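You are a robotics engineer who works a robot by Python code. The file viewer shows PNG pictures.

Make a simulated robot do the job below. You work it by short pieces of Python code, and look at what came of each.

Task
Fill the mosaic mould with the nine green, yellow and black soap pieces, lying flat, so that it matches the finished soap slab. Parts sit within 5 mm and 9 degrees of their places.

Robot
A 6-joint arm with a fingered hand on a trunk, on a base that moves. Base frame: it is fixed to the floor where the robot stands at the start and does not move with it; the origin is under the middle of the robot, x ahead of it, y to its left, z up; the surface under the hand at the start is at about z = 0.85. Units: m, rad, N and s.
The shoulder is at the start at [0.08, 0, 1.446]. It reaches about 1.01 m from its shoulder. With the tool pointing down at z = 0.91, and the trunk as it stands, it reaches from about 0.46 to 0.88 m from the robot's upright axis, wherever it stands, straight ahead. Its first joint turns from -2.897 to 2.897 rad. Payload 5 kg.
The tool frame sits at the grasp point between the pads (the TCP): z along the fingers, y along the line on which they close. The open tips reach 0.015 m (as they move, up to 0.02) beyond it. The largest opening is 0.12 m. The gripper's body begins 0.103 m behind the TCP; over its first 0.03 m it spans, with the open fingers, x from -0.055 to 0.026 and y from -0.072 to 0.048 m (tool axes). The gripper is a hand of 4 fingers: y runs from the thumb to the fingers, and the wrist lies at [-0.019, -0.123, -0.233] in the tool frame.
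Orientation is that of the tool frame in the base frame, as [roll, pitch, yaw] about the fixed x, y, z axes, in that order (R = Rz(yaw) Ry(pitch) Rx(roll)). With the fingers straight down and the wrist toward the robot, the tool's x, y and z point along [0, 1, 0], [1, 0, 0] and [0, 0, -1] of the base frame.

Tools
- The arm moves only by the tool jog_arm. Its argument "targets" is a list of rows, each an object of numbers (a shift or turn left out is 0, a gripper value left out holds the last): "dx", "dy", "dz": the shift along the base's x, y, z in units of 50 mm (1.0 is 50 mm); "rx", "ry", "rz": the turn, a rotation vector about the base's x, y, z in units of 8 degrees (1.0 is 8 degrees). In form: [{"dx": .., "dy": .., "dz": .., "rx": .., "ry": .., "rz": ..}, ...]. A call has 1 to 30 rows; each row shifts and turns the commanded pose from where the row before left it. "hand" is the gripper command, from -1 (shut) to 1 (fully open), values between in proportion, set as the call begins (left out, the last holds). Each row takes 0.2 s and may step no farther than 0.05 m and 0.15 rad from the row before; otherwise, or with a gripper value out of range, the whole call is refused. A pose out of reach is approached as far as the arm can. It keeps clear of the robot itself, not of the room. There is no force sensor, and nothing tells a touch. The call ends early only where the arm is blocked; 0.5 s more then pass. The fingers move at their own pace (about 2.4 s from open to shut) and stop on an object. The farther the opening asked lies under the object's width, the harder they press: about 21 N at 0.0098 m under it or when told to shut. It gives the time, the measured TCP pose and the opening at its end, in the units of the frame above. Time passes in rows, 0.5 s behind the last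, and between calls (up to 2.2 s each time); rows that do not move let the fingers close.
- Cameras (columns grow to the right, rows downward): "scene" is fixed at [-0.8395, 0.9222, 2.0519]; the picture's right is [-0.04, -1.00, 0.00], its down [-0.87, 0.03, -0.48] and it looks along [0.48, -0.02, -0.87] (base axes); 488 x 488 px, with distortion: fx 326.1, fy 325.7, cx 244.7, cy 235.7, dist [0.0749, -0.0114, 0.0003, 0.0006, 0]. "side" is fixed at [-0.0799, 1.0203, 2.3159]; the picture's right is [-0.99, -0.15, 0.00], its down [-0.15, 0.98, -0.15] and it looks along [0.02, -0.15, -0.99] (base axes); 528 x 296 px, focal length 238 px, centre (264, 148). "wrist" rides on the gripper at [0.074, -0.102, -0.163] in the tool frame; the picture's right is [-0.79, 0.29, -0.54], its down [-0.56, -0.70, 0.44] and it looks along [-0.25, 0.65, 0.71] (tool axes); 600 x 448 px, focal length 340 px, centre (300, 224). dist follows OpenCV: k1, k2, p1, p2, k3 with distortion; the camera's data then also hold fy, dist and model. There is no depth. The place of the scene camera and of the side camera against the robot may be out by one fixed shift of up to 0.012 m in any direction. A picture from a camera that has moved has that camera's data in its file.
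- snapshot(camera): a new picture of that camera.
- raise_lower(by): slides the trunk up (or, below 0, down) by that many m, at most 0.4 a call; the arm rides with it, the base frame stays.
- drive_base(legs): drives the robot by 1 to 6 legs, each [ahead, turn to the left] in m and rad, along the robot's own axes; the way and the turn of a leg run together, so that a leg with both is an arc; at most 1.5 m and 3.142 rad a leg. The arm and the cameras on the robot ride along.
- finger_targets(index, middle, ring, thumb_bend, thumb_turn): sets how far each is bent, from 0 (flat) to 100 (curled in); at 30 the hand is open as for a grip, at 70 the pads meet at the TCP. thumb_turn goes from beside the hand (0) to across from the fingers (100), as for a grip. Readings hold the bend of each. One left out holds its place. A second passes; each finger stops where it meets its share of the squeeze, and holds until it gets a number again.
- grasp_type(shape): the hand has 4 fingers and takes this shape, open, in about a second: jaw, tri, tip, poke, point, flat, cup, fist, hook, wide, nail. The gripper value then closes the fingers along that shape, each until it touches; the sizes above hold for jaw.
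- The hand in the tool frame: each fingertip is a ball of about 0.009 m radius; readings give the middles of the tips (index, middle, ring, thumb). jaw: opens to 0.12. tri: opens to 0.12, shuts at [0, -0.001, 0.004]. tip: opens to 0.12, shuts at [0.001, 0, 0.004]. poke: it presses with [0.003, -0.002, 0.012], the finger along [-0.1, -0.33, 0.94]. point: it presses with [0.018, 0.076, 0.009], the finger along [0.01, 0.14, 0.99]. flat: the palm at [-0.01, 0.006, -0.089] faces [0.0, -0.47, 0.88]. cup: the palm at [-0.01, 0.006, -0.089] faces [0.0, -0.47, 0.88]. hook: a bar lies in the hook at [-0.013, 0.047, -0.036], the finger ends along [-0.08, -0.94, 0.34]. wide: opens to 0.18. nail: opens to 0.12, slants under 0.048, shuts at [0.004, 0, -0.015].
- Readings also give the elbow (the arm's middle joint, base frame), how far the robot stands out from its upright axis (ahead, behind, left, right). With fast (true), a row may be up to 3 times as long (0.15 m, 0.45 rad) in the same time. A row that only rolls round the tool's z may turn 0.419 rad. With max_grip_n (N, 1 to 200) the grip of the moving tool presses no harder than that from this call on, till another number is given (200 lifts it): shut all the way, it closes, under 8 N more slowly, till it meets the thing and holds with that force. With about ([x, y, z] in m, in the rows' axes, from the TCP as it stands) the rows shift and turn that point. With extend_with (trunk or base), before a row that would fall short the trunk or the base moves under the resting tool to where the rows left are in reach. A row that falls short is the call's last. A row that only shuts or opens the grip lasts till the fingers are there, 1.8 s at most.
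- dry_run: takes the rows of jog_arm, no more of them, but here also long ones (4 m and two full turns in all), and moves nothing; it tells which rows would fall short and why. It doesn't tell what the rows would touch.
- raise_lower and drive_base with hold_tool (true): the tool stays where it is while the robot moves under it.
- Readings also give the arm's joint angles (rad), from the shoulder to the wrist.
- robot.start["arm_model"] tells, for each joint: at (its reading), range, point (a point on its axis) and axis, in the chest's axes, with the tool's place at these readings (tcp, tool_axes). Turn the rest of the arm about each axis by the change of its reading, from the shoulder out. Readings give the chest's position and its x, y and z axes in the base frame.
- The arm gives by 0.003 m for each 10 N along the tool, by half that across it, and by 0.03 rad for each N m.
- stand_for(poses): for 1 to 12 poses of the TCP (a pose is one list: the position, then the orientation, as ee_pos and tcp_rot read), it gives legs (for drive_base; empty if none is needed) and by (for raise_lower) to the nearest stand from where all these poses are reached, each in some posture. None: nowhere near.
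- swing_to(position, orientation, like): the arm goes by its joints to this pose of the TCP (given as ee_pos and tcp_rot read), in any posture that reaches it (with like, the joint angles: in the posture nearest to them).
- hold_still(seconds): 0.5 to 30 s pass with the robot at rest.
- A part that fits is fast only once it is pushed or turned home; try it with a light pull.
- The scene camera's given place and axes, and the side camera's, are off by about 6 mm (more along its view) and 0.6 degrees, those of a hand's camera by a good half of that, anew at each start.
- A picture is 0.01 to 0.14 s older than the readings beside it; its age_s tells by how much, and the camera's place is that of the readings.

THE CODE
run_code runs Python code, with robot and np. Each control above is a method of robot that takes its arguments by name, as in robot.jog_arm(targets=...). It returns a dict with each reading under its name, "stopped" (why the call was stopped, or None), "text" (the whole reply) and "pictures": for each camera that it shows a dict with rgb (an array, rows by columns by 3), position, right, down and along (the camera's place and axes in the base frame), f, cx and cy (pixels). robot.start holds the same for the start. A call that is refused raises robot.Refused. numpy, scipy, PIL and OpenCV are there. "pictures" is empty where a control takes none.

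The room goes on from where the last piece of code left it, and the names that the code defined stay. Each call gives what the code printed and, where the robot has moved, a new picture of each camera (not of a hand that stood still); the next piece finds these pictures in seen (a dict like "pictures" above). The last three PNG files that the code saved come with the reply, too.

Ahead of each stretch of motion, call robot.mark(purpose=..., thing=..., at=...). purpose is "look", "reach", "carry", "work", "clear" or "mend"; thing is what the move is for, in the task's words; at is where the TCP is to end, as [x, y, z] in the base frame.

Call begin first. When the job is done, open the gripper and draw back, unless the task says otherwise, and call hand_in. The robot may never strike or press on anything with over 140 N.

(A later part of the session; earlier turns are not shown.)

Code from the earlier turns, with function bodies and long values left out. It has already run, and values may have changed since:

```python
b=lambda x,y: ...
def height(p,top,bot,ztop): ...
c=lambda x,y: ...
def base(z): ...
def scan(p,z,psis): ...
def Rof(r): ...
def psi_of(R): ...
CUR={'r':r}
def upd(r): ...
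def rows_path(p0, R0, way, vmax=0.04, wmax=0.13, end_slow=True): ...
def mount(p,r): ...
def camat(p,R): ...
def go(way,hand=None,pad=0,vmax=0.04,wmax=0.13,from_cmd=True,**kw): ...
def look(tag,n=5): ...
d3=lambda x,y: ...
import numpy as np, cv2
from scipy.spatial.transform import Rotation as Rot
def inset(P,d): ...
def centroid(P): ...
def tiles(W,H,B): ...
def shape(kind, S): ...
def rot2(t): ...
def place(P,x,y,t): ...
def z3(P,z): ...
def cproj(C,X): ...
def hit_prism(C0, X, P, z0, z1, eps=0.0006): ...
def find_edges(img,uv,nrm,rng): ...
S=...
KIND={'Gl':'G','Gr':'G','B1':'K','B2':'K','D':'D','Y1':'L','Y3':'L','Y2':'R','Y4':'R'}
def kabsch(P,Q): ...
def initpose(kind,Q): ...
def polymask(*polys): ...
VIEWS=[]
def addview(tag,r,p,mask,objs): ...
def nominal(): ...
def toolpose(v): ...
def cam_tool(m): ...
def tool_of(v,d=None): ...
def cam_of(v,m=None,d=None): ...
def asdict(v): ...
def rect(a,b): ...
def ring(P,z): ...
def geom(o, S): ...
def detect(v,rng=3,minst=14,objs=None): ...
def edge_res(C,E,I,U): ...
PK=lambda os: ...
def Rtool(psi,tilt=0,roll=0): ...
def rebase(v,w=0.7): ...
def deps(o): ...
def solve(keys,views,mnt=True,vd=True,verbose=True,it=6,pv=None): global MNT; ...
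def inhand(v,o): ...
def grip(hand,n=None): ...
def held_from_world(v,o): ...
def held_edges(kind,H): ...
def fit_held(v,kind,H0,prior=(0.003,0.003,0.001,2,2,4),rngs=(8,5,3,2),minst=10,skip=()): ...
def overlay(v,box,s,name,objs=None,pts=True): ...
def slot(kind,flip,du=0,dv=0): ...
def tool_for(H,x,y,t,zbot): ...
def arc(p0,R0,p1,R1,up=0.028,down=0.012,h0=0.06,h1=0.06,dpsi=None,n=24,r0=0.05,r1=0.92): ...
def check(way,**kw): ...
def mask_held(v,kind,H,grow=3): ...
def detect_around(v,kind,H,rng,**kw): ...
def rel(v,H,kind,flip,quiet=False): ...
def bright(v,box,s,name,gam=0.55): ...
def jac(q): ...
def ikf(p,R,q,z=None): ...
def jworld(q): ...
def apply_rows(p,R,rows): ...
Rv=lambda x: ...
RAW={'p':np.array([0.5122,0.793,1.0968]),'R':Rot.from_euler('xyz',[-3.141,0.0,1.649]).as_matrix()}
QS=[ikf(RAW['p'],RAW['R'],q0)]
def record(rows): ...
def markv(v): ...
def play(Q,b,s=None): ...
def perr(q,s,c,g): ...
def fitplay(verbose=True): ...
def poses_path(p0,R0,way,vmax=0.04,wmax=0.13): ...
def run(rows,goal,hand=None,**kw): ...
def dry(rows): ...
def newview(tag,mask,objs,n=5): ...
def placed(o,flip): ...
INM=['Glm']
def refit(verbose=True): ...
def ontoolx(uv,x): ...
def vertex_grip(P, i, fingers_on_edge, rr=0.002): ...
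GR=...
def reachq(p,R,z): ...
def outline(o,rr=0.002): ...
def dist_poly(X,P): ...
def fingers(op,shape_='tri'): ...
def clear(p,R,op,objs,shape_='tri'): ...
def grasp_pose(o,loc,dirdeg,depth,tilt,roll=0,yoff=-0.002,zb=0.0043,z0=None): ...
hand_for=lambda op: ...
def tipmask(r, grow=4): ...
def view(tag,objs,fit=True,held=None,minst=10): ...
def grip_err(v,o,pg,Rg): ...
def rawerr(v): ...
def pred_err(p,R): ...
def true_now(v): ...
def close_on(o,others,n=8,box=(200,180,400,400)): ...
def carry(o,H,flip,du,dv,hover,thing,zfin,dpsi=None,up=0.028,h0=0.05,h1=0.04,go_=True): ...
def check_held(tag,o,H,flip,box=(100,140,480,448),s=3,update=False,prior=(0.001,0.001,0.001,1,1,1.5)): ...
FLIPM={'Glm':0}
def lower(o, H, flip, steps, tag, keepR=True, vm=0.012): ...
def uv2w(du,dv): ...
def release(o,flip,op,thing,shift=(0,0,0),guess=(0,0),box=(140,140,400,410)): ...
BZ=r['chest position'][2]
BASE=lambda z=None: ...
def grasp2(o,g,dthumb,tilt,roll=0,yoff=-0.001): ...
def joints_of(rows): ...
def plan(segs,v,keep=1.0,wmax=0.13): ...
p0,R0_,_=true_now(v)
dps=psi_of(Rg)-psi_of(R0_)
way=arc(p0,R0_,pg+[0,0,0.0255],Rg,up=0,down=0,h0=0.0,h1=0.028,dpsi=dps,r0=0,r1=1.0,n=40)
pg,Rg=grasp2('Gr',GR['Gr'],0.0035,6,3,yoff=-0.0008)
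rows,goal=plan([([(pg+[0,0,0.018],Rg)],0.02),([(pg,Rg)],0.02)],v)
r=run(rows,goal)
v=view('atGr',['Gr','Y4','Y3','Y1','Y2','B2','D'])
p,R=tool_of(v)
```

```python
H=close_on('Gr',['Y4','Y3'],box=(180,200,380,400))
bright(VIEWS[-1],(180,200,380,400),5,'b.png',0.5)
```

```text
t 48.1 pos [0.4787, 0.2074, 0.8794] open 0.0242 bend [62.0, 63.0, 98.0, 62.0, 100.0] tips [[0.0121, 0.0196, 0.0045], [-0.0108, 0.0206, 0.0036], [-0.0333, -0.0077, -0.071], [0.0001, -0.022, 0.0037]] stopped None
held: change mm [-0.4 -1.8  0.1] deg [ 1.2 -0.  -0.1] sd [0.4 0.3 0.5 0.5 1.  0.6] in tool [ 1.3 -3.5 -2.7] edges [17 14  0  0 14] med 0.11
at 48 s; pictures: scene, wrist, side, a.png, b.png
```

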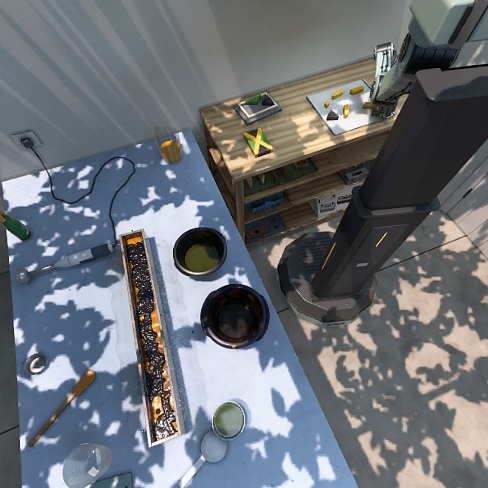

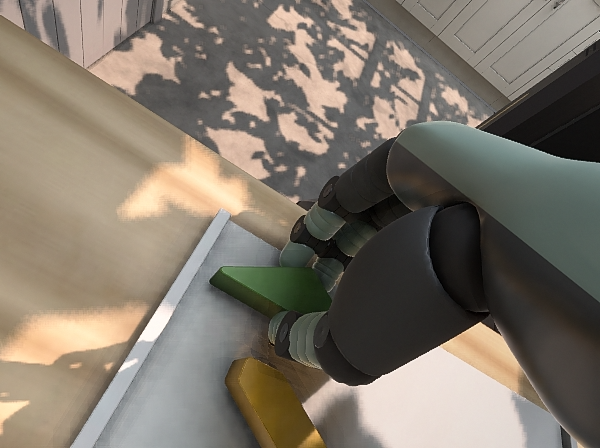

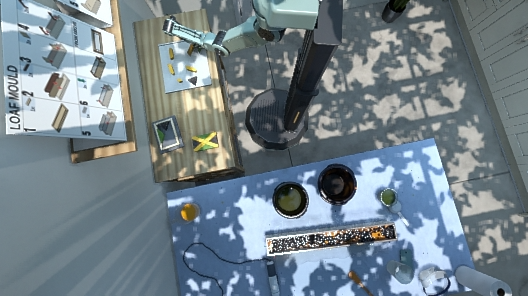

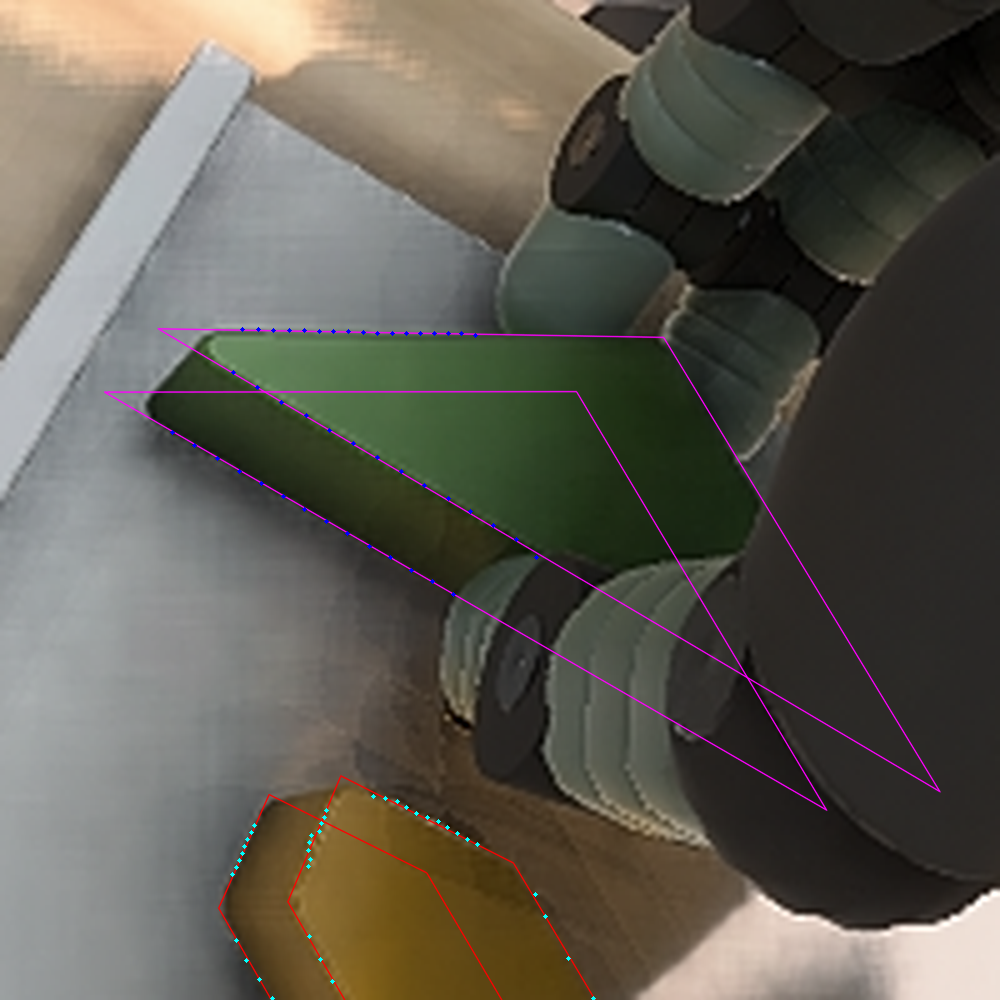

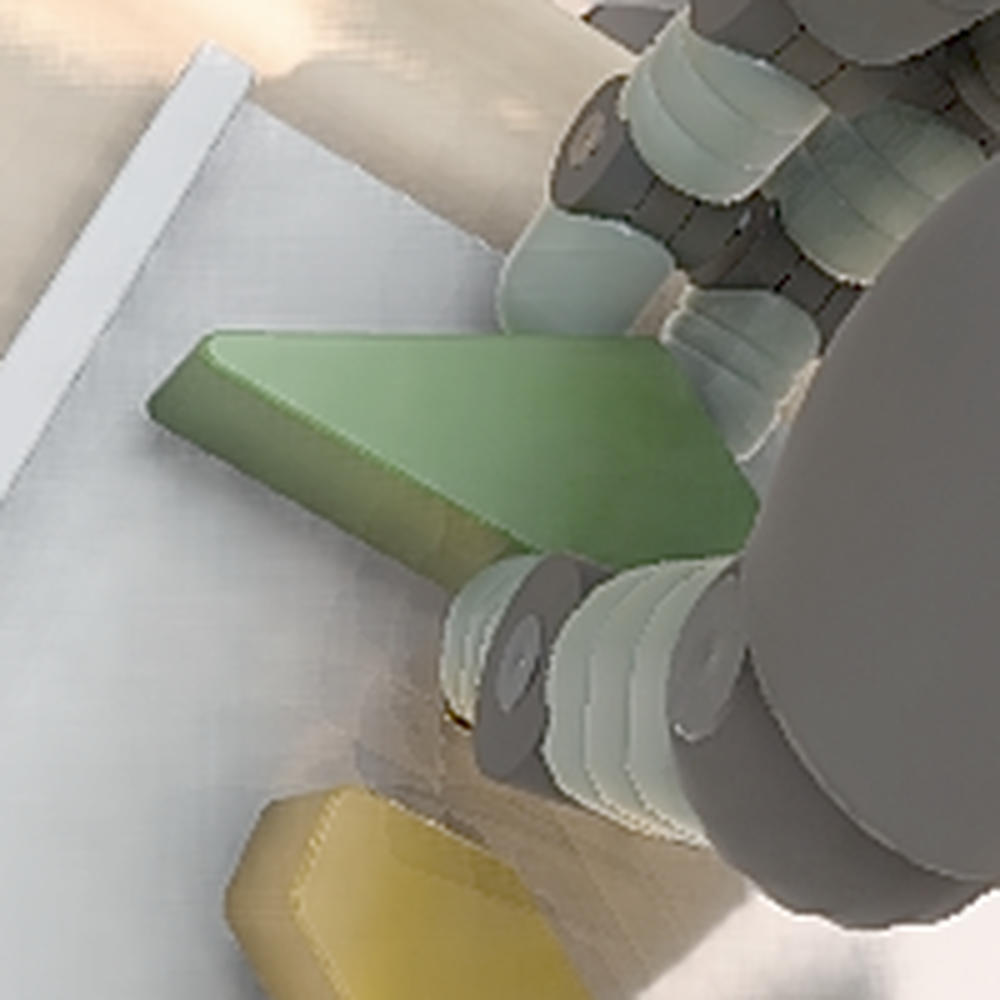

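```python
Hg=H
pp,Rp=tool_for(H,*slot('G',1,-0.0015,0.0),S['zfl']+0.006)
robot.mark(purpose='carry',thing='green soap piece',at=pp.tolist())
def trunk(by):
    global BZ,BASE
    z0=BZ;r=upd(robot.raise_lower(by=by));c_=r['chest position'];BZ=c_[2];hd=np.degrees(np.arctan2(r['chest axes'][0][1],r['chest axes'][0][0]))
    BASE=lambda z=None:(c_[0],c_[1],hd,BZ if z is None else z)
    RAW['p']=RAW['p']+[0,0,BZ-z0];QS.append(ikf(RAW['p'],RAW['R'],QS[-1]));print(r['time_s'],r['ee_pos'],c_,r['opening'],r['fingertips'],r['stopped']);return r
r=trunk(0.035)
v=view('liftGr',['Y4','Y3'],held=('G',H));print(np.round(rawerr(v)*1000,1),np.round(rawerr(VIEWS[-3])*1000,1))
H2=fit_held(v,'G',H,prior=(0.002,0.002,0.002,4,3,3),rngs=(5,3,2),minst=5)
overlay(v,(180,200,380,400),5,'a.png')
```

```text
49.1 [0.4801, 0.2068, 0.9135] [-0.0961, 0.4176, 1.5325] 0.0235 [[0.0107, 0.0192, 0.0048], [-0.0117, 0.0188, 0.0047], [-0.0328, -0.0051, -0.0782], [0.0001, -0.022, 0.0037]] None

liftGr 74 med 0.21 d [-0.7  0.7  0.4  0.2 -0.   0.3]
[ 0.3 -0.9  3.5  3.3  2.1  0.2] [-0.  -0.8  2.  -7.1  2.7 -1.9]
held: change mm [-0.3 -0.   0.1] deg [ 0.9 -0.  -0.1] sd [0.4 0.8 1.8 0.6 2.6 1.1] in tool [ 1.  -3.5 -2.8] edges [17 14  0  0 13] med 0.11
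at 49 s; pictures: scene, wrist, side, a.png
```

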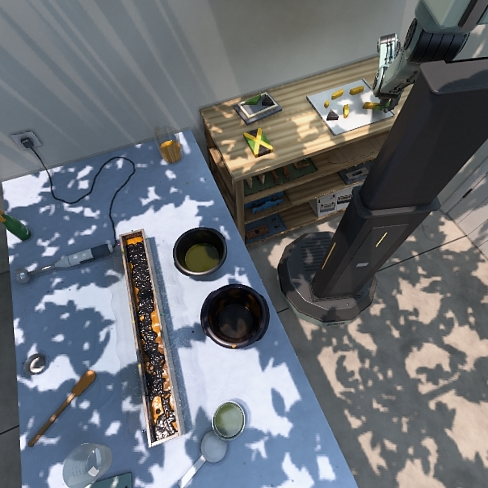

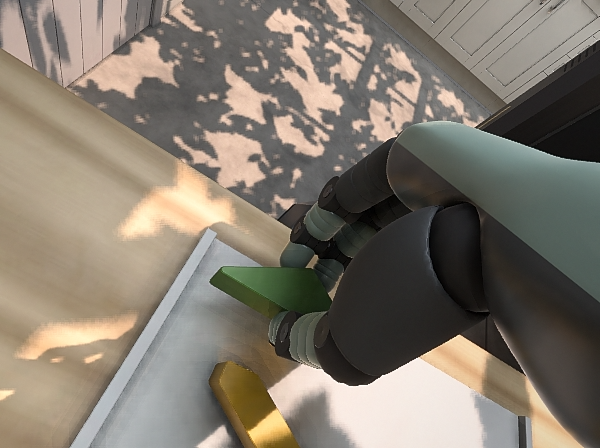

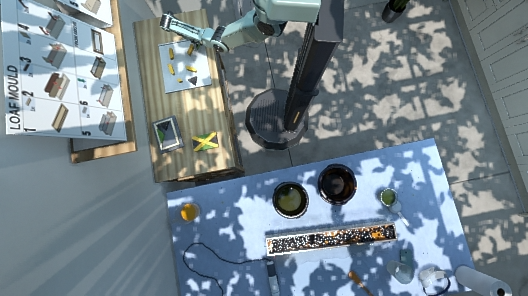

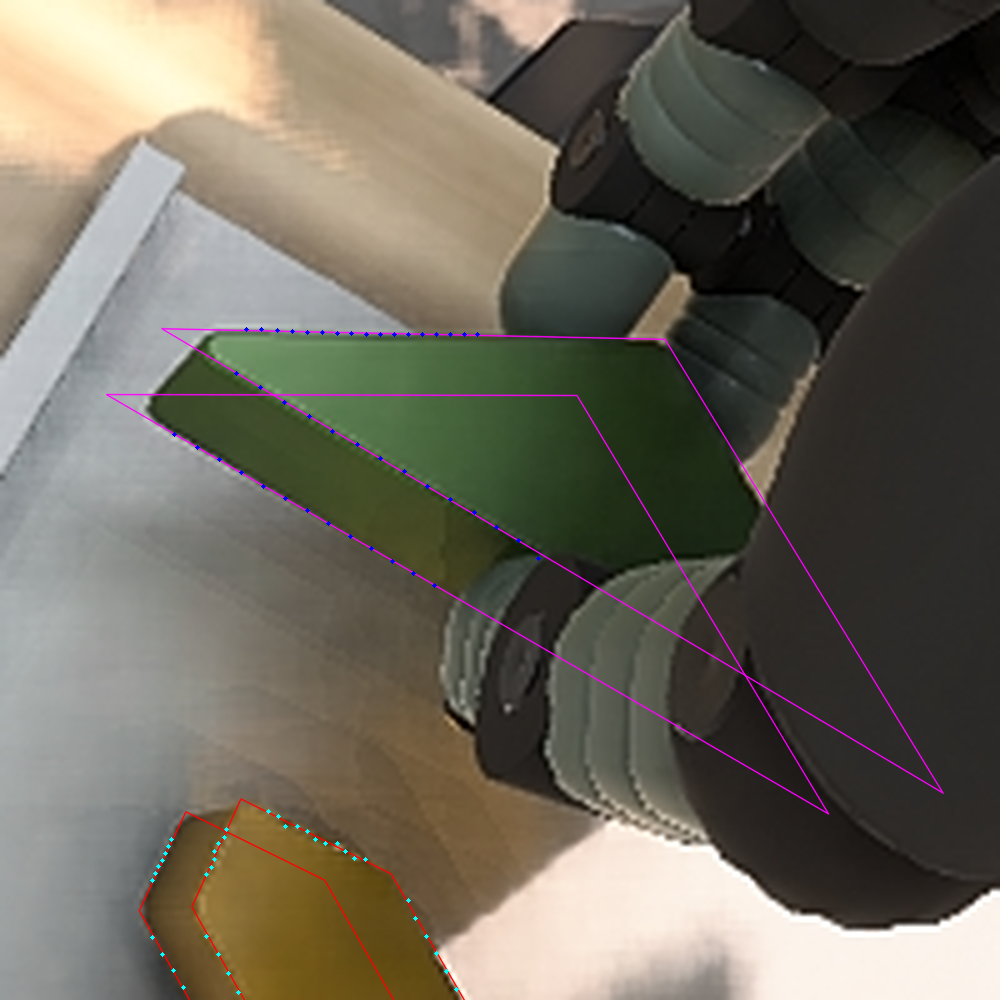

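```python
VIEWS[-1]['touch']=True
def slot(kind,flip,du=0,dv=0):
    t=S['mt']+(np.pi if flip else 0)
    return np.r_[np.array([S['mx'],S['my']])+rot2(t)@shape(kind,S)[1]+uv2w(du,dv),t]
def carry(o,H,flip,du,dv,hover,thing,zfin,turn=0,up=0.028,h0=0.05,h1=0.04,go_=True,wmax=0.13,down=0.012,r0=0.05,r1=0.92):
    v=VIEWS[-1];p0,R0_,_=true_now(v);kind=KIND[o]
    pp,Rp=tool_for(H,*slot(kind,flip,du,dv),S['zfl']+hover)
    dpsi=psi_of(Rp)-psi_of(R0_)
    rows,goal=plan([(arc(p0,R0_,pp,Rp,up=up,down=down,h0=h0,h1=h1,dpsi=dpsi,n=36,r0=r0,r1=r1),0.04)],v,keep=0,wmax=wmax)
    J=joints_of(rows);print('turn %.0f'%dpsi,'elbow min %.2f wrist min %.3f'%(J[:,2].min(),J[:,4].min()))
    if dry(rows) and go_:
        robot.mark(purpose='carry',thing=thing,at=(pp-[0,0,hover-zfin]).tolist())
        return run(rows,goal)
H=fit_held(VIEWS[-2],'G',held_from_world(VIEWS[-2],'Gr'),prior=(0.003,0.003,0.0003,0.3,0.3,4),rngs=(5,3,2),minst=5);Hg=H
r=carry('Gr',H,1,-0.0015,0.001,0.025,'green soap piece',0.007,up=0,h0=0.05,h1=0.035,wmax=0.14,r0=0.0)
if r:
    print(r['fingertips'])
    H2=check_held('overNear','Gr',Hg,1)
```

```text
held: change mm [-0.2 -1.4  0. ] deg [ 0.2 -0.  -0.5] sd [0.4 0.3 0.3 0.3 0.3 0.6] in tool [ 1.4 -3.9 -2.7] edges [17 14  0  0 14] med 0.23
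turn 190 elbow min 0.97 wrist min -1.936
26 rows ok
t 54.8 rows 26 pos [0.5329, 0.8068, 0.9173] psi 29.4 err [-1.9  2.   3.7] open 0.023 stopped None chest z 1.5325
[[0.0107, 0.0192, 0.0048], [-0.0117, 0.0188, 0.0047], [-0.0328, -0.0051, -0.0782], [-0.0012, -0.0213, 0.003]]

overNear 191 med 0.18 d [-0.  -0.2  0.1 -0.2  0.   0.2]
held: change mm [-0.7 -0.1  0.2] deg [1.1 0.2 1.3] sd [0.4 0.4 0.9 0.5 1.  0.6] in tool [ 0.7 -3.8 -2.9] edges [17 13  0  0 14] med 0.15
as gripped:
piece off its place (u,v) foot [-3.8 -0.1] top [-3.9 -0.2] yaw 0.2 foot over floor 29.1 tip middles over floor [ 43.   41.9 125.4  48. ]
as seen now:
piece off its place (u,v) foot [-3.  -0.5] top [-3.1 -0.1] yaw 1.5 foot over floor 29.3 tip middles over floor [ 43.   41.9 125.4  48. ]
Glm off (u,v) mm [0.8 1.3] yaw 0.7
B1m off (u,v) mm [ 1.3 -2.2] yaw -0.0
at 55 s; pictures: scene, wrist, side, a.png, b.png
```

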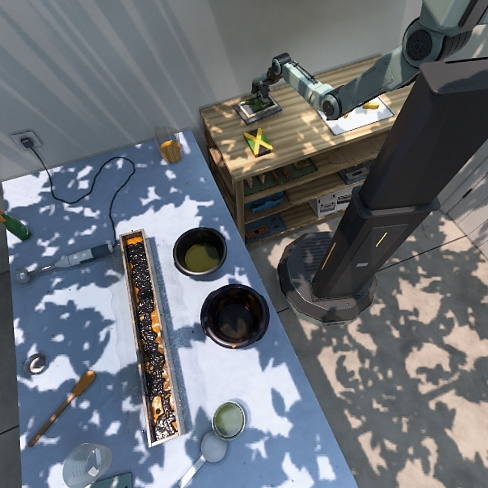

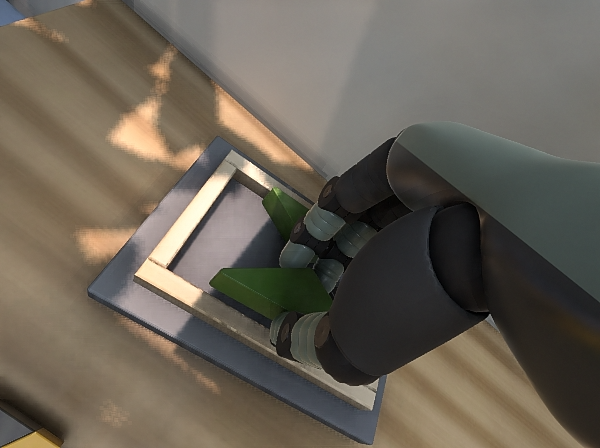

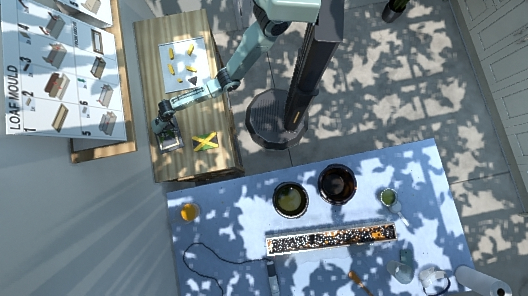

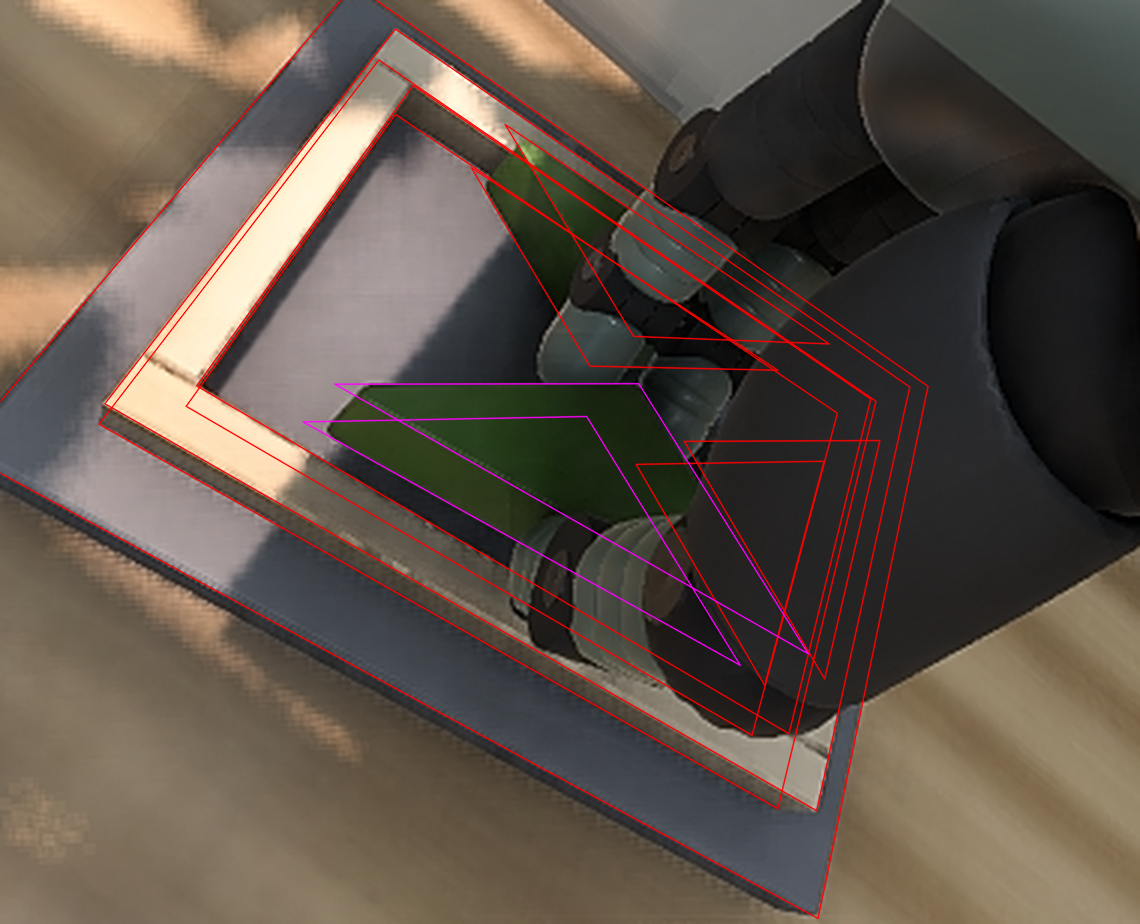

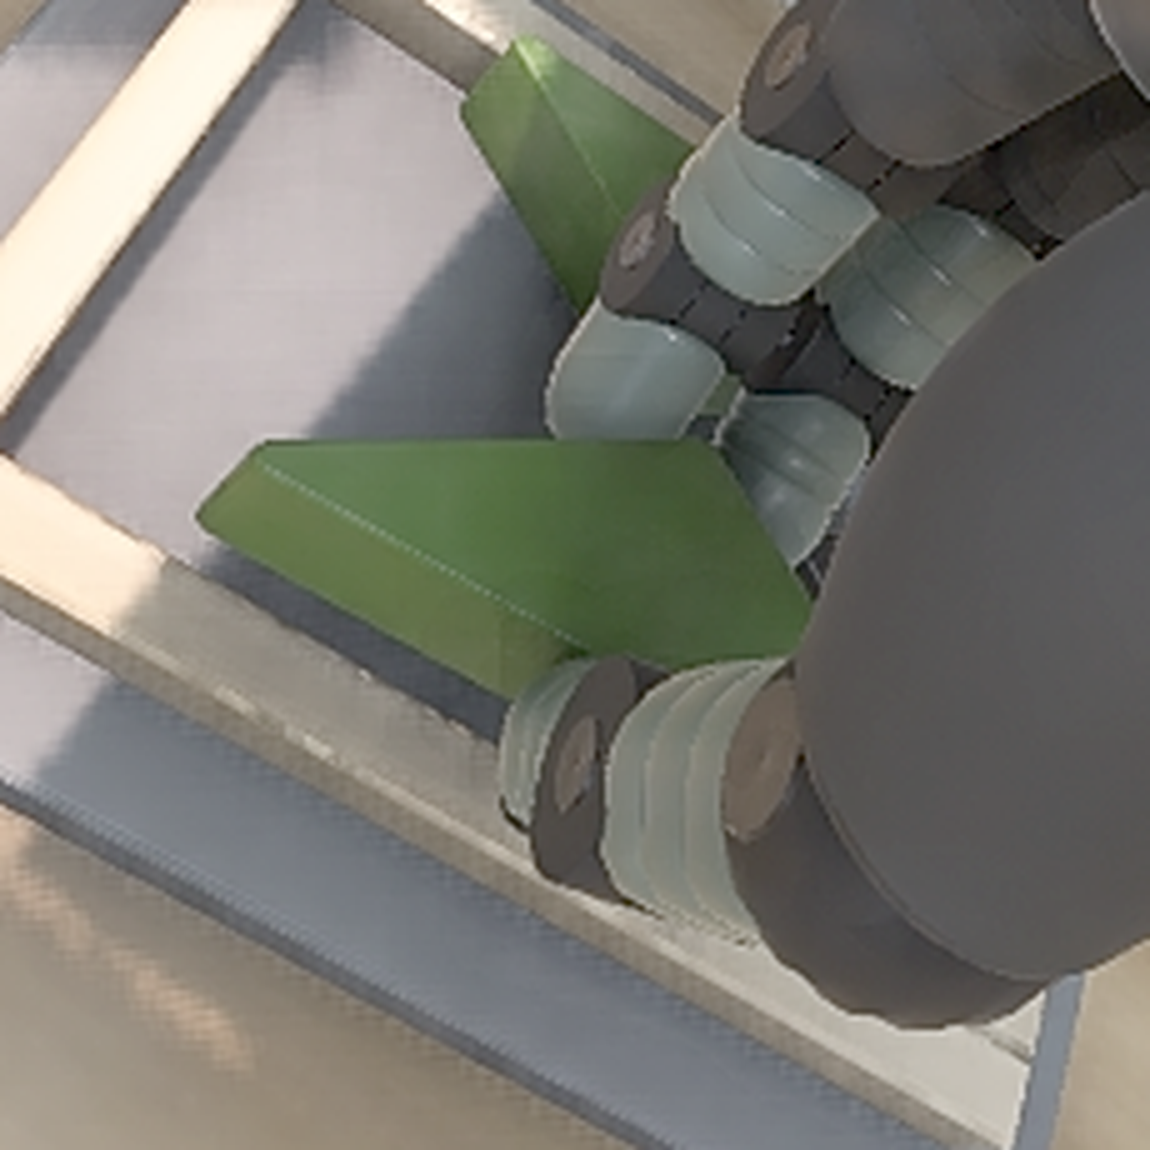

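```python
def pred_err(p,R):
    vs=[v for v in VIEWS if 'raw' in v and not v.get('touch')]
    feat=lambda p,R,z:np.r_[p/0.22,R[:2,1]/1.3,z/0.04]
    X=np.array([feat(v['raw'][1],v['raw'][2],v['r']['chest position'][2]) for v in vs]);Y=np.array([rawerr(v) for v in vs])
    k=lambda A,B:np.exp(-0.5*((A[:,None]-B[None])**2).sum(-1))+0.3+0.7*np.exp(-0.5*(A[:,None,-1]-B[None,:,-1])**2)
    return (k(feat(p,R,BZ)[None],X)@np.linalg.solve(k(X,X)+0.35*np.eye(len(X)),Y))[0]
def blend(Ha,Hb,w=0.5): return Ha[0]*(1-w)+Hb[0]*w,Rot.from_matrix([Ha[1],Hb[1]]).mean([1-w,w]).as_matrix()
v=VIEWS[-1]
H=fit_held(v,'G',H2,prior=(0.001,0.001,0.0005,0.4,0.5,1.5),rngs=(2,2),minst=5);rel(v,H,'G',1)
H3=lower('Gr',H,1,[(-0.0015,0.0008,0.020),(-0.0015,0.0005,0.011),(-0.0015,-0.001,0.0085)],'inNear',vm=0.015)
```

```text
held: change mm [-0.  -0.1  0. ] deg [0.1 0.  0.1] sd [0.3 0.3 0.5 0.3 0.5 0.5] in tool [ 0.7 -3.8 -2.9] edges [17 14  0  0 14] med 0.12
piece off its place (u,v) foot [-3.  -0.4] top [-3.1 -0.1] yaw 1.7 foot over floor 29.3 tip middles over floor [ 43.   41.9 125.4  48. ]
t 55.7 rows 3 pos [0.5332, 0.8043, 0.896] psi 27.8 err [ 0.5 -0.1 -0.7] open 0.0232 stopped None chest z 1.5329

inNear 177 med 0.20 d [ 0.4  0.1 -0.1 -0.4  0.1  0.1]
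[[0.0107, 0.0192, 0.0048], [-0.0117, 0.0188, 0.0047], [-0.0328, -0.0051, -0.0782], [0.0004, -0.0224, 0.0037]]
held: change mm [-0.2 -0.4 -0. ] deg [-1.6  0.3  1. ] sd [0.4 0.5 0.9 0.9 1.  0.7] in tool [ 0.5 -3.4 -3. ] edges [17 14  0  0 13] med 0.26
as before:
piece off its place (u,v) foot [-0.8 -0.9] top [-0.8 -0.7] yaw 0.1 foot over floor 8.2 tip middles over floor [ 22.2  21.  104.2  26.1]
as seen now:
piece off its place (u,v) foot [-0.5  0.2] top [-0.6 -0.4] yaw 1.1 foot over floor 8.2 tip middles over floor [ 22.2  21.  104.2  26.1]
at 56 s; pictures: scene, wrist, side, b.png
```

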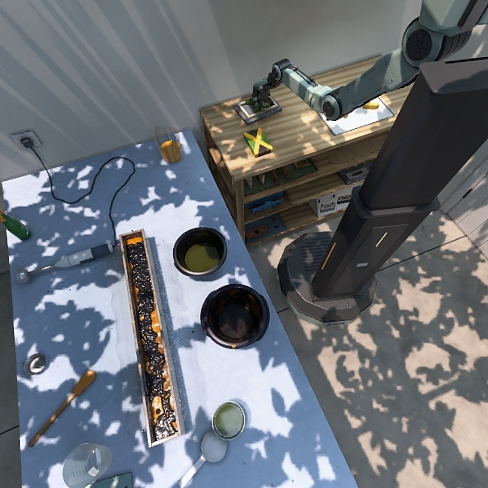

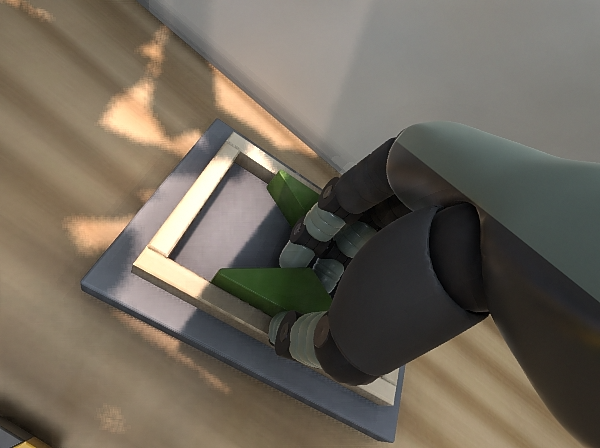

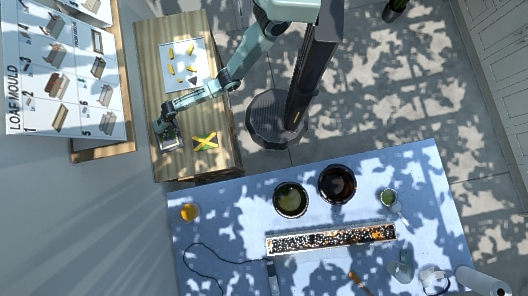

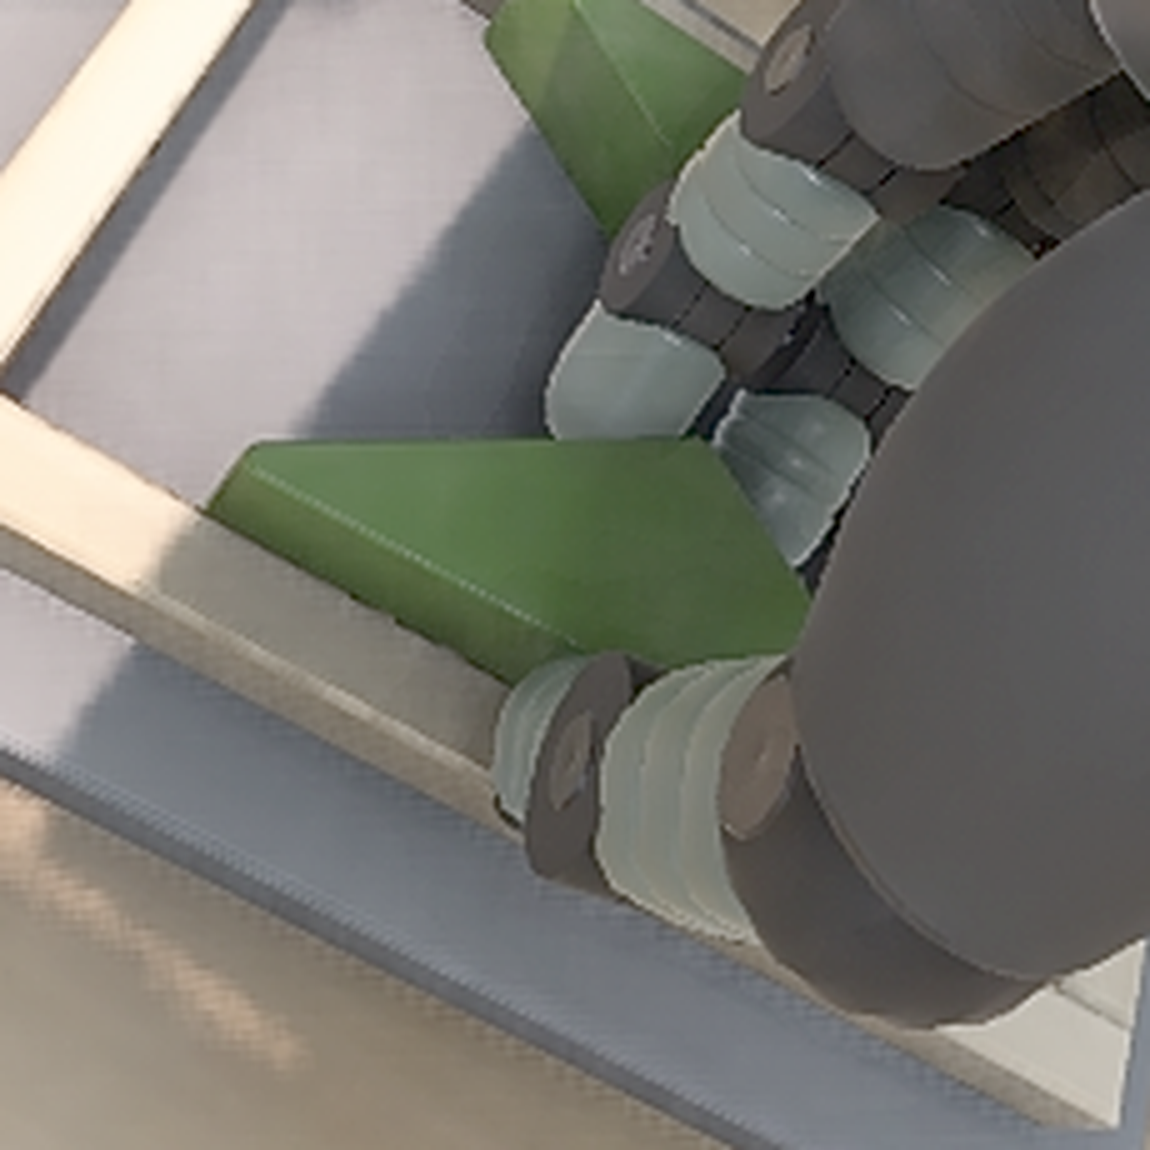

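```python
VIEWS[-1]['touch']=True
d=uv2w(-0.0010,-0.0004)/0.05
r=run([{'dx':float(d[0]),'dy':float(d[1]),'dz':0.0012/0.05}],CUR['goal'])
v=view('inNear2',['mould']+INM,held=('G',H),minst=7);v['touch']=True
H3=fit_held(v,'G',H,prior=(0.001,0.001,0.0005,0.5,0.5,1.5),rngs=(3,2),minst=5,skip=(4,));rel(v,H3,'G',1);print(r['fingertips'])
v=release('Gr',1,0.035,'green soap piece',guess=(-0.0015,-0.001))
print(CUR['r']['fingertips'])
```

```text
t 56.1 rows 1 pos [0.5337, 0.805, 0.8981] psi 27.3 err [1.  0.6 1.4] open 0.0232 stopped None chest z 1.5329

inNear2 178 med 0.19 d [-0.  -1.5 -0.5 -0.8  0.   0.6]
held: change mm [ 0.2  0.  -0. ] deg [0.  0.1 1.1] sd [0.4 0.4 0.5 0.5 0.5 0.6] in tool [ 0.9 -3.8 -2.9] edges [17 14] med 0.12
piece off its place (u,v) foot [-1.1 -1.2] top [-1.2 -1.1] yaw 0.8 foot over floor 9.1 tip middles over floor [ 23.1  21.9 105.1  27. ]
[[0.0107, 0.0192, 0.0048], [-0.0117, 0.0188, 0.0047], [-0.0328, -0.0051, -0.0782], [0.0004, -0.0224, 0.0037]]
t 57.5 pos [0.532, 0.8049, 0.8974] open 0.0342 bend [58.0, 58.0, 96.0, 59.0, 100.0] tips [[0.0113, 0.0272, 0.0053], [-0.0123, 0.0269, 0.0046], [-0.0327, -0.0074, -0.0665], [-0.0016, -0.0285, 0.0045]] stopped None
Grmx=530.0(0.3) Grmy=803.3(0.3) Grmt=118.6(0.4)
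relGr 227 med 0.18 d [ 0.4 -1.3 -0.1 -0.6  0.   0.1]
Glm off (u,v) mm [0.8 1.3] yaw 0.7
B1m off (u,v) mm [ 1.3 -2.2] yaw -0.0
Grm off (u,v) mm [-1.3 -0.4] yaw 0.3
[[0.0113, 0.0272, 0.0053], [-0.0123, 0.0269, 0.0046], [-0.0327, -0.0074, -0.0665], [-0.0016, -0.0285, 0.0045]]
at 58 s; pictures: scene, wrist, side, a.png, b.png
```

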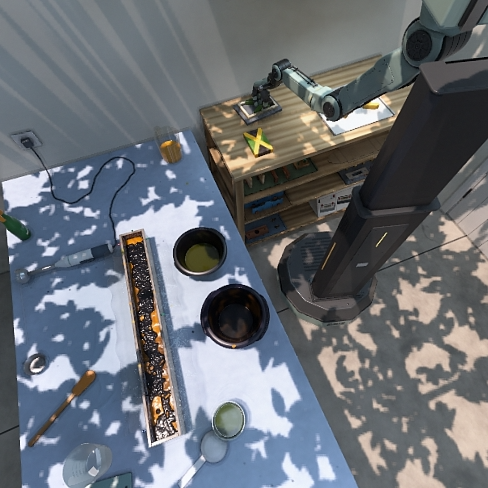

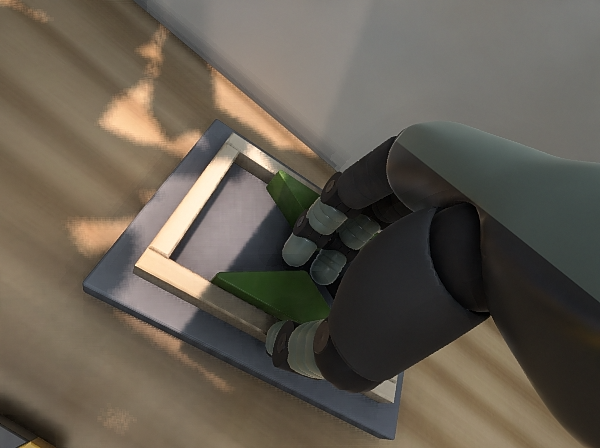

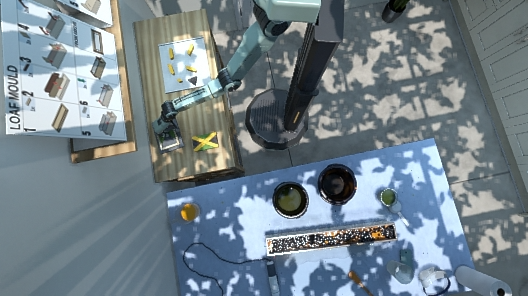

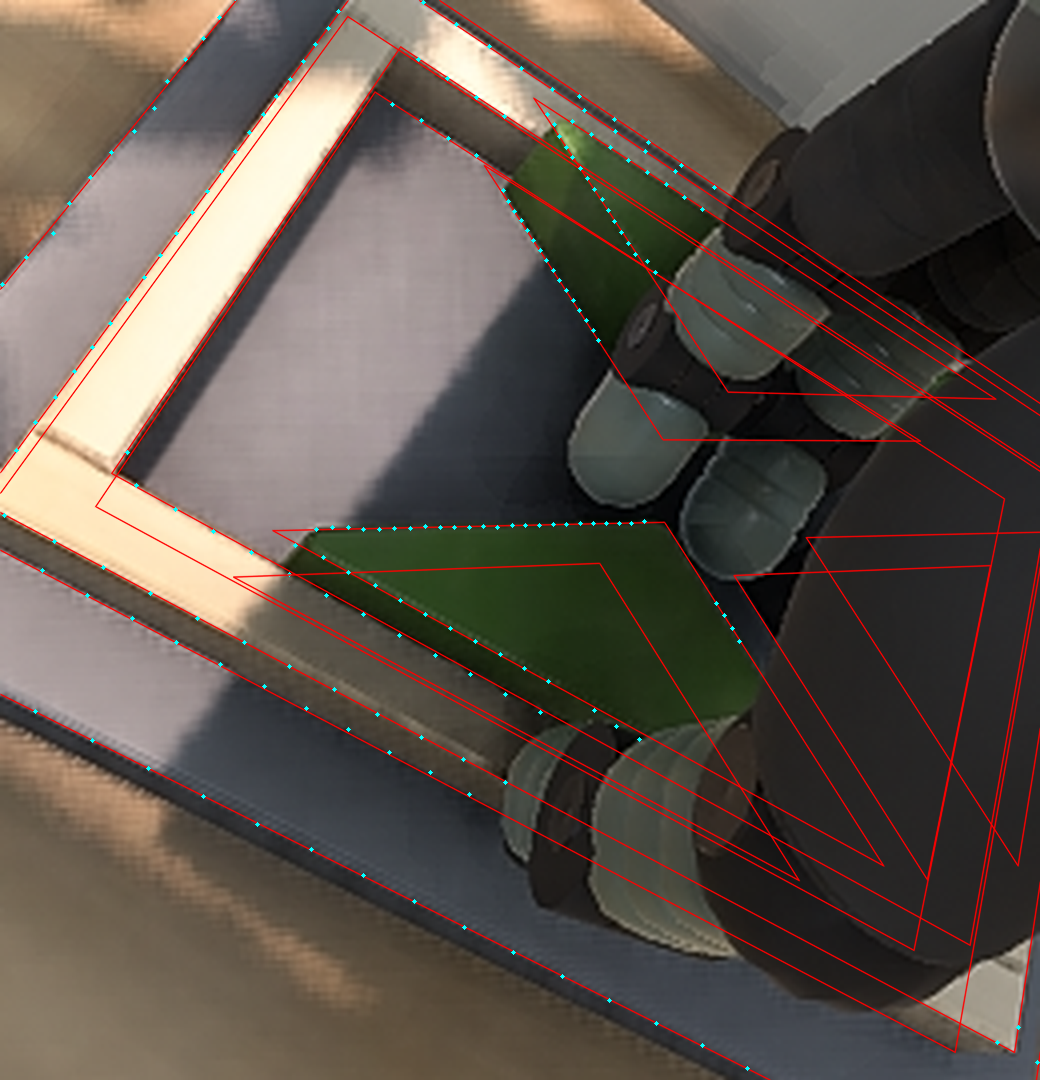

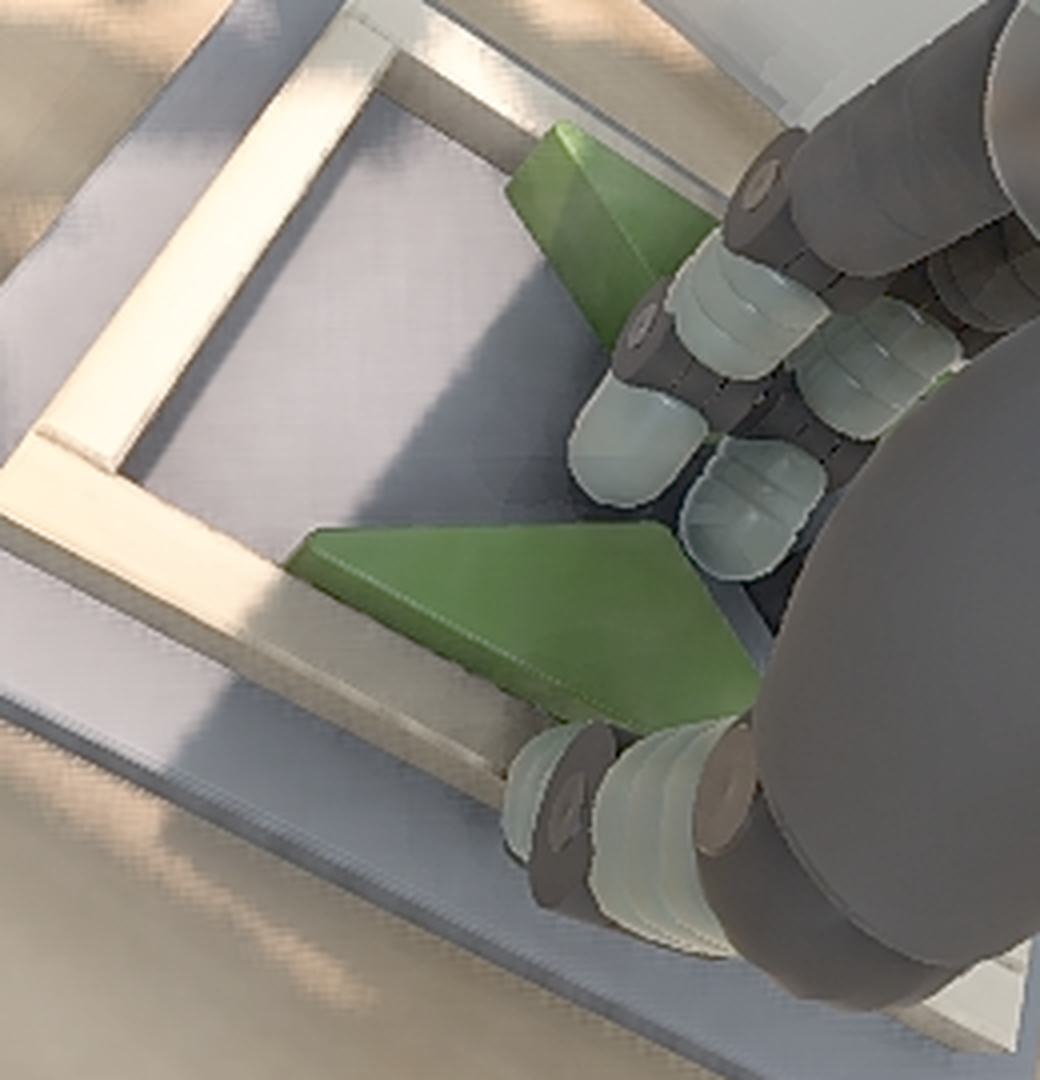

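```python
VIEWS[-1]['touch']=True
refit()
for k in INM: placed(k,FLIPM[k])
def uv_of(X): return (np.atleast_2d(X)[:,:2]-[S['mx'],S['my']])@rot2(S['mt'])
def poly_uv(m): return uv_of(place(shape(KIND[m[:-1]],S)[0],S[m+'x'],S[m+'y'],S[m+'t']))
def channels():
    al=np.arctan2(S['H'],S['W']);out={}
    for nm,su,sv,g,k in (('+u+v',1,1,'Glm','B1m'),('+u-v',1,-1,'Grm','B1m'),('-u+v',-1,1,'Glm','B2m'),('-u-v',-1,-1,'Grm','B2m')):
        if g not in INM or k not in INM: continue
        d=np.array([su*np.cos(al),sv*np.sin(al)]);n=np.array([-su*np.sin(al),sv*np.cos(al)])  # n: toward the green
        def side(m):
            P=poly_uv(m);A=P[0];B=max(P[1:],key=lambda X:X@d);return lambda s:(A+(B-A)*(s-A@d)/((B-A)@d))@n
        G_,K_=side(g),side(k);out[nm]=np.array([[K_(s),G_(s)] for s in (0.022,0.065)])
        print(nm,'black,green side at s=22/65:',np.round(out[nm]*1000,1).tolist(),'width',np.round(np.diff(out[nm])[:,0]*1000,1),'bar %.1f'%((S['B']-2*S['g'])*1000))
    return out
channels()
v=VIEWS[-1];p,R=tool_of(v);tips=p+np.array(v['r']['fingertips'])@R.T
print(uv_of(tips)*1000,(tips[:,2]-S['zfl'])*1000,poly_uv('Grm')*1000,S['Wi']*500)
print(dist_poly(uv_of(tips[:2]),poly_uv('Grm'))*1000)
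```

```text
W=148.7(1.1) H=91.2(0.7) B=21.7(0.2) g=0.4(0.1) T=23.0(0.1) ztray=859.2(0.5) mx=561.5(0.3) my=819.0(0.2) mt=-61.7(0.1) Li=151.1(0.2) Wi=93.0(0.2) ww=11.7(0.0) zrim=882.8(0.5) zfl=868.4(0.5) bl=209.0(0.3) bw=149.7(0.2) zslab=877.1(3.0) sx=320.1(0.9) sy=827.7(1.6) st=20.6(0.1) Glx=415.9(0.2) Gly=382.7(0.3) Glt=-71.5(0.2) B1x=610.8(0.3) B1y=487.0(0.3) B1t=-153.1(0.2) B2x=472.2(0.2) B2y=451.3(0.2) B2t=-57.3(0.2) Dx=557.8(0.3) Dy=464.5(0.3) Dt=178.4(0.8) Y1x=650.4(0.4) Y1y=293.1(0.5) Y1t=-99.9(0.5) Y2x=627.7(0.3) Y2y=398.4(0.3) Y2t=152.3(0.3) Y3x=502.1(0.3) Y3y=375.9(0.3) Y3t=141.2(0.5) Grx=483.9(0.3) Gry=207.2(0.3) Grt=-71.0(0.2) Y4x=532.7(0.2) Y4y=245.6(0.3) Y4t=-69.5(0.2) Glmx=593.5(0.4) Glmy=835.3(0.3) Glmt=-61.0(0.2) B1mx=587.0(0.3) B1my=766.9(0.3) B1mt=-61.7(0.3) Grmx=530.1(0.4) Grmy=803.6(0.4) Grmt=118.6(0.4)
mount mm [-0.3038  2.5114  3.8202] deg [ 0.3768  0.0284 -0.139 ] sd [0.3 0.3 0.5 0.3 0.2 0.3] tips [[-0.5, 0.2], [0.0, -0.0], [0.4, -0.8], [-0.8, 0.6], [-0.3, -1.0], [-0.5, -0.4]]
inNear 177 med 0.18 d [ 0.3  0.3 -0.1 -0.3  0.1  0. ]
inNear2 178 med 0.18 d [-0.1 -1.2 -0.5 -0.7  0.   0.5]
relGr 227 med 0.17 d [ 0.4 -1.1 -0.  -0.5  0.   0. ]
Glm off (u,v) mm [0.8 1.4] yaw 0.7
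B1m off (u,v) mm [ 1.5 -2.2] yaw 0.0
Grm off (u,v) mm [-1.3 -0.4] yaw 0.3
+u+v black,green side at s=22/65: [[-13.9, 12.0], [-13.9, 12.5]] width [25.9 26.4] bar 20.9
+u-v black,green side at s=22/65: [[-10.1, 12.2], [-10.1, 12.0]] width [22.3 22.1] bar 20.9
[[-12.0706  -5.9701]
 [ 11.5201  -6.7162]
 [ 35.6483 -35.4989]
 [ -0.061  -61.6799]] [22.3782 21.6987 94.0675 27.0391] [[ -1.4177 -13.5805]
 [-53.4686 -45.9285]
 [ 50.9999 -45.3308]] 46.502201605753754
[12.0869 12.5742]
at 58 s; pictures: none, as the robot has not moved
```

```python
d=uv2w(-0.0021,-0.0060);p=np.array(CUR['r']['ee_pos'])
robot.mark(purpose='work',thing='green soap piece',at=(p+[d[0],d[1],0]).tolist())
d1=uv2w(-0.0016,-0.0036)/0.05;d2=d/0.05-d1
r=run([{'dx':float(d1[0]),'dy':float(d1[1])},{'dx':float(d2[0]),'dy':float(d2[1])}],(p+[d[0],d[1],0],None));print(r['fingertips'])
def remeasure(tag,moved,box=(140,140,400,410),s=4,minst=6,held=None):
    # the pieces in moved get a new pose from this picture alone
    for w in VIEWS:
        for m in moved:
            w.get('obs',{}).pop(m,None)
    v=view(tag,['mould']+INM,fit=False);v['touch']=True
    det=(lambda rng:detect_around(v,*held,rng,minst=minst)) if held else (lambda rng:detect(v,rng,minst=minst))
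    for rng in (4,2):
        det(rng)
        for m in moved: v['obs'].pop(m,None)
        solve([],[v],mnt=False,verbose=False)
    for rng in (4,3,2): det(rng);solve(PK(moved),[v],mnt=False,verbose=rng==2)
    for k in INM: placed(k,FLIPM[k])
    channels();overlay(v,box,s,'a.png');return v
v=remeasure('pushGr',['Grm'])
```

```text
t 58.3 rows 2 pos [0.528, 0.8038, 0.8979] psi 27.3 err [ 2.3 -0.1  0.5] open 0.0346 stopped None chest z 1.5329
[[0.0113, 0.0272, 0.0053], [-0.0119, 0.0277, 0.0054], [-0.0323, -0.0079, -0.0644], [-0.0016, -0.0285, 0.0045]]
Grmx=530.1(0.3) Grmy=803.4(0.4) Grmt=118.5(0.5)
pushGr 216 med 0.18 d [-0.7 -0.4  0.1 -0.3  0.1  0.2]
Glm off (u,v) mm [0.8 1.4] yaw 0.7
B1m off (u,v) mm [ 1.5 -2.2] yaw 0.0
Grm off (u,v) mm [-1.2 -0.4] yaw 0.2
+u+v black,green side at s=22/65: [[-13.9, 12.0], [-13.9, 12.5]] width [25.9 26.4] bar 20.9
+u-v black,green side at s=22/65: [[-10.1, 12.2], [-10.1, 12.0]] width [22.3 22.2] bar 20.9
at 58 s; pictures: scene, wrist, side, a.png
```

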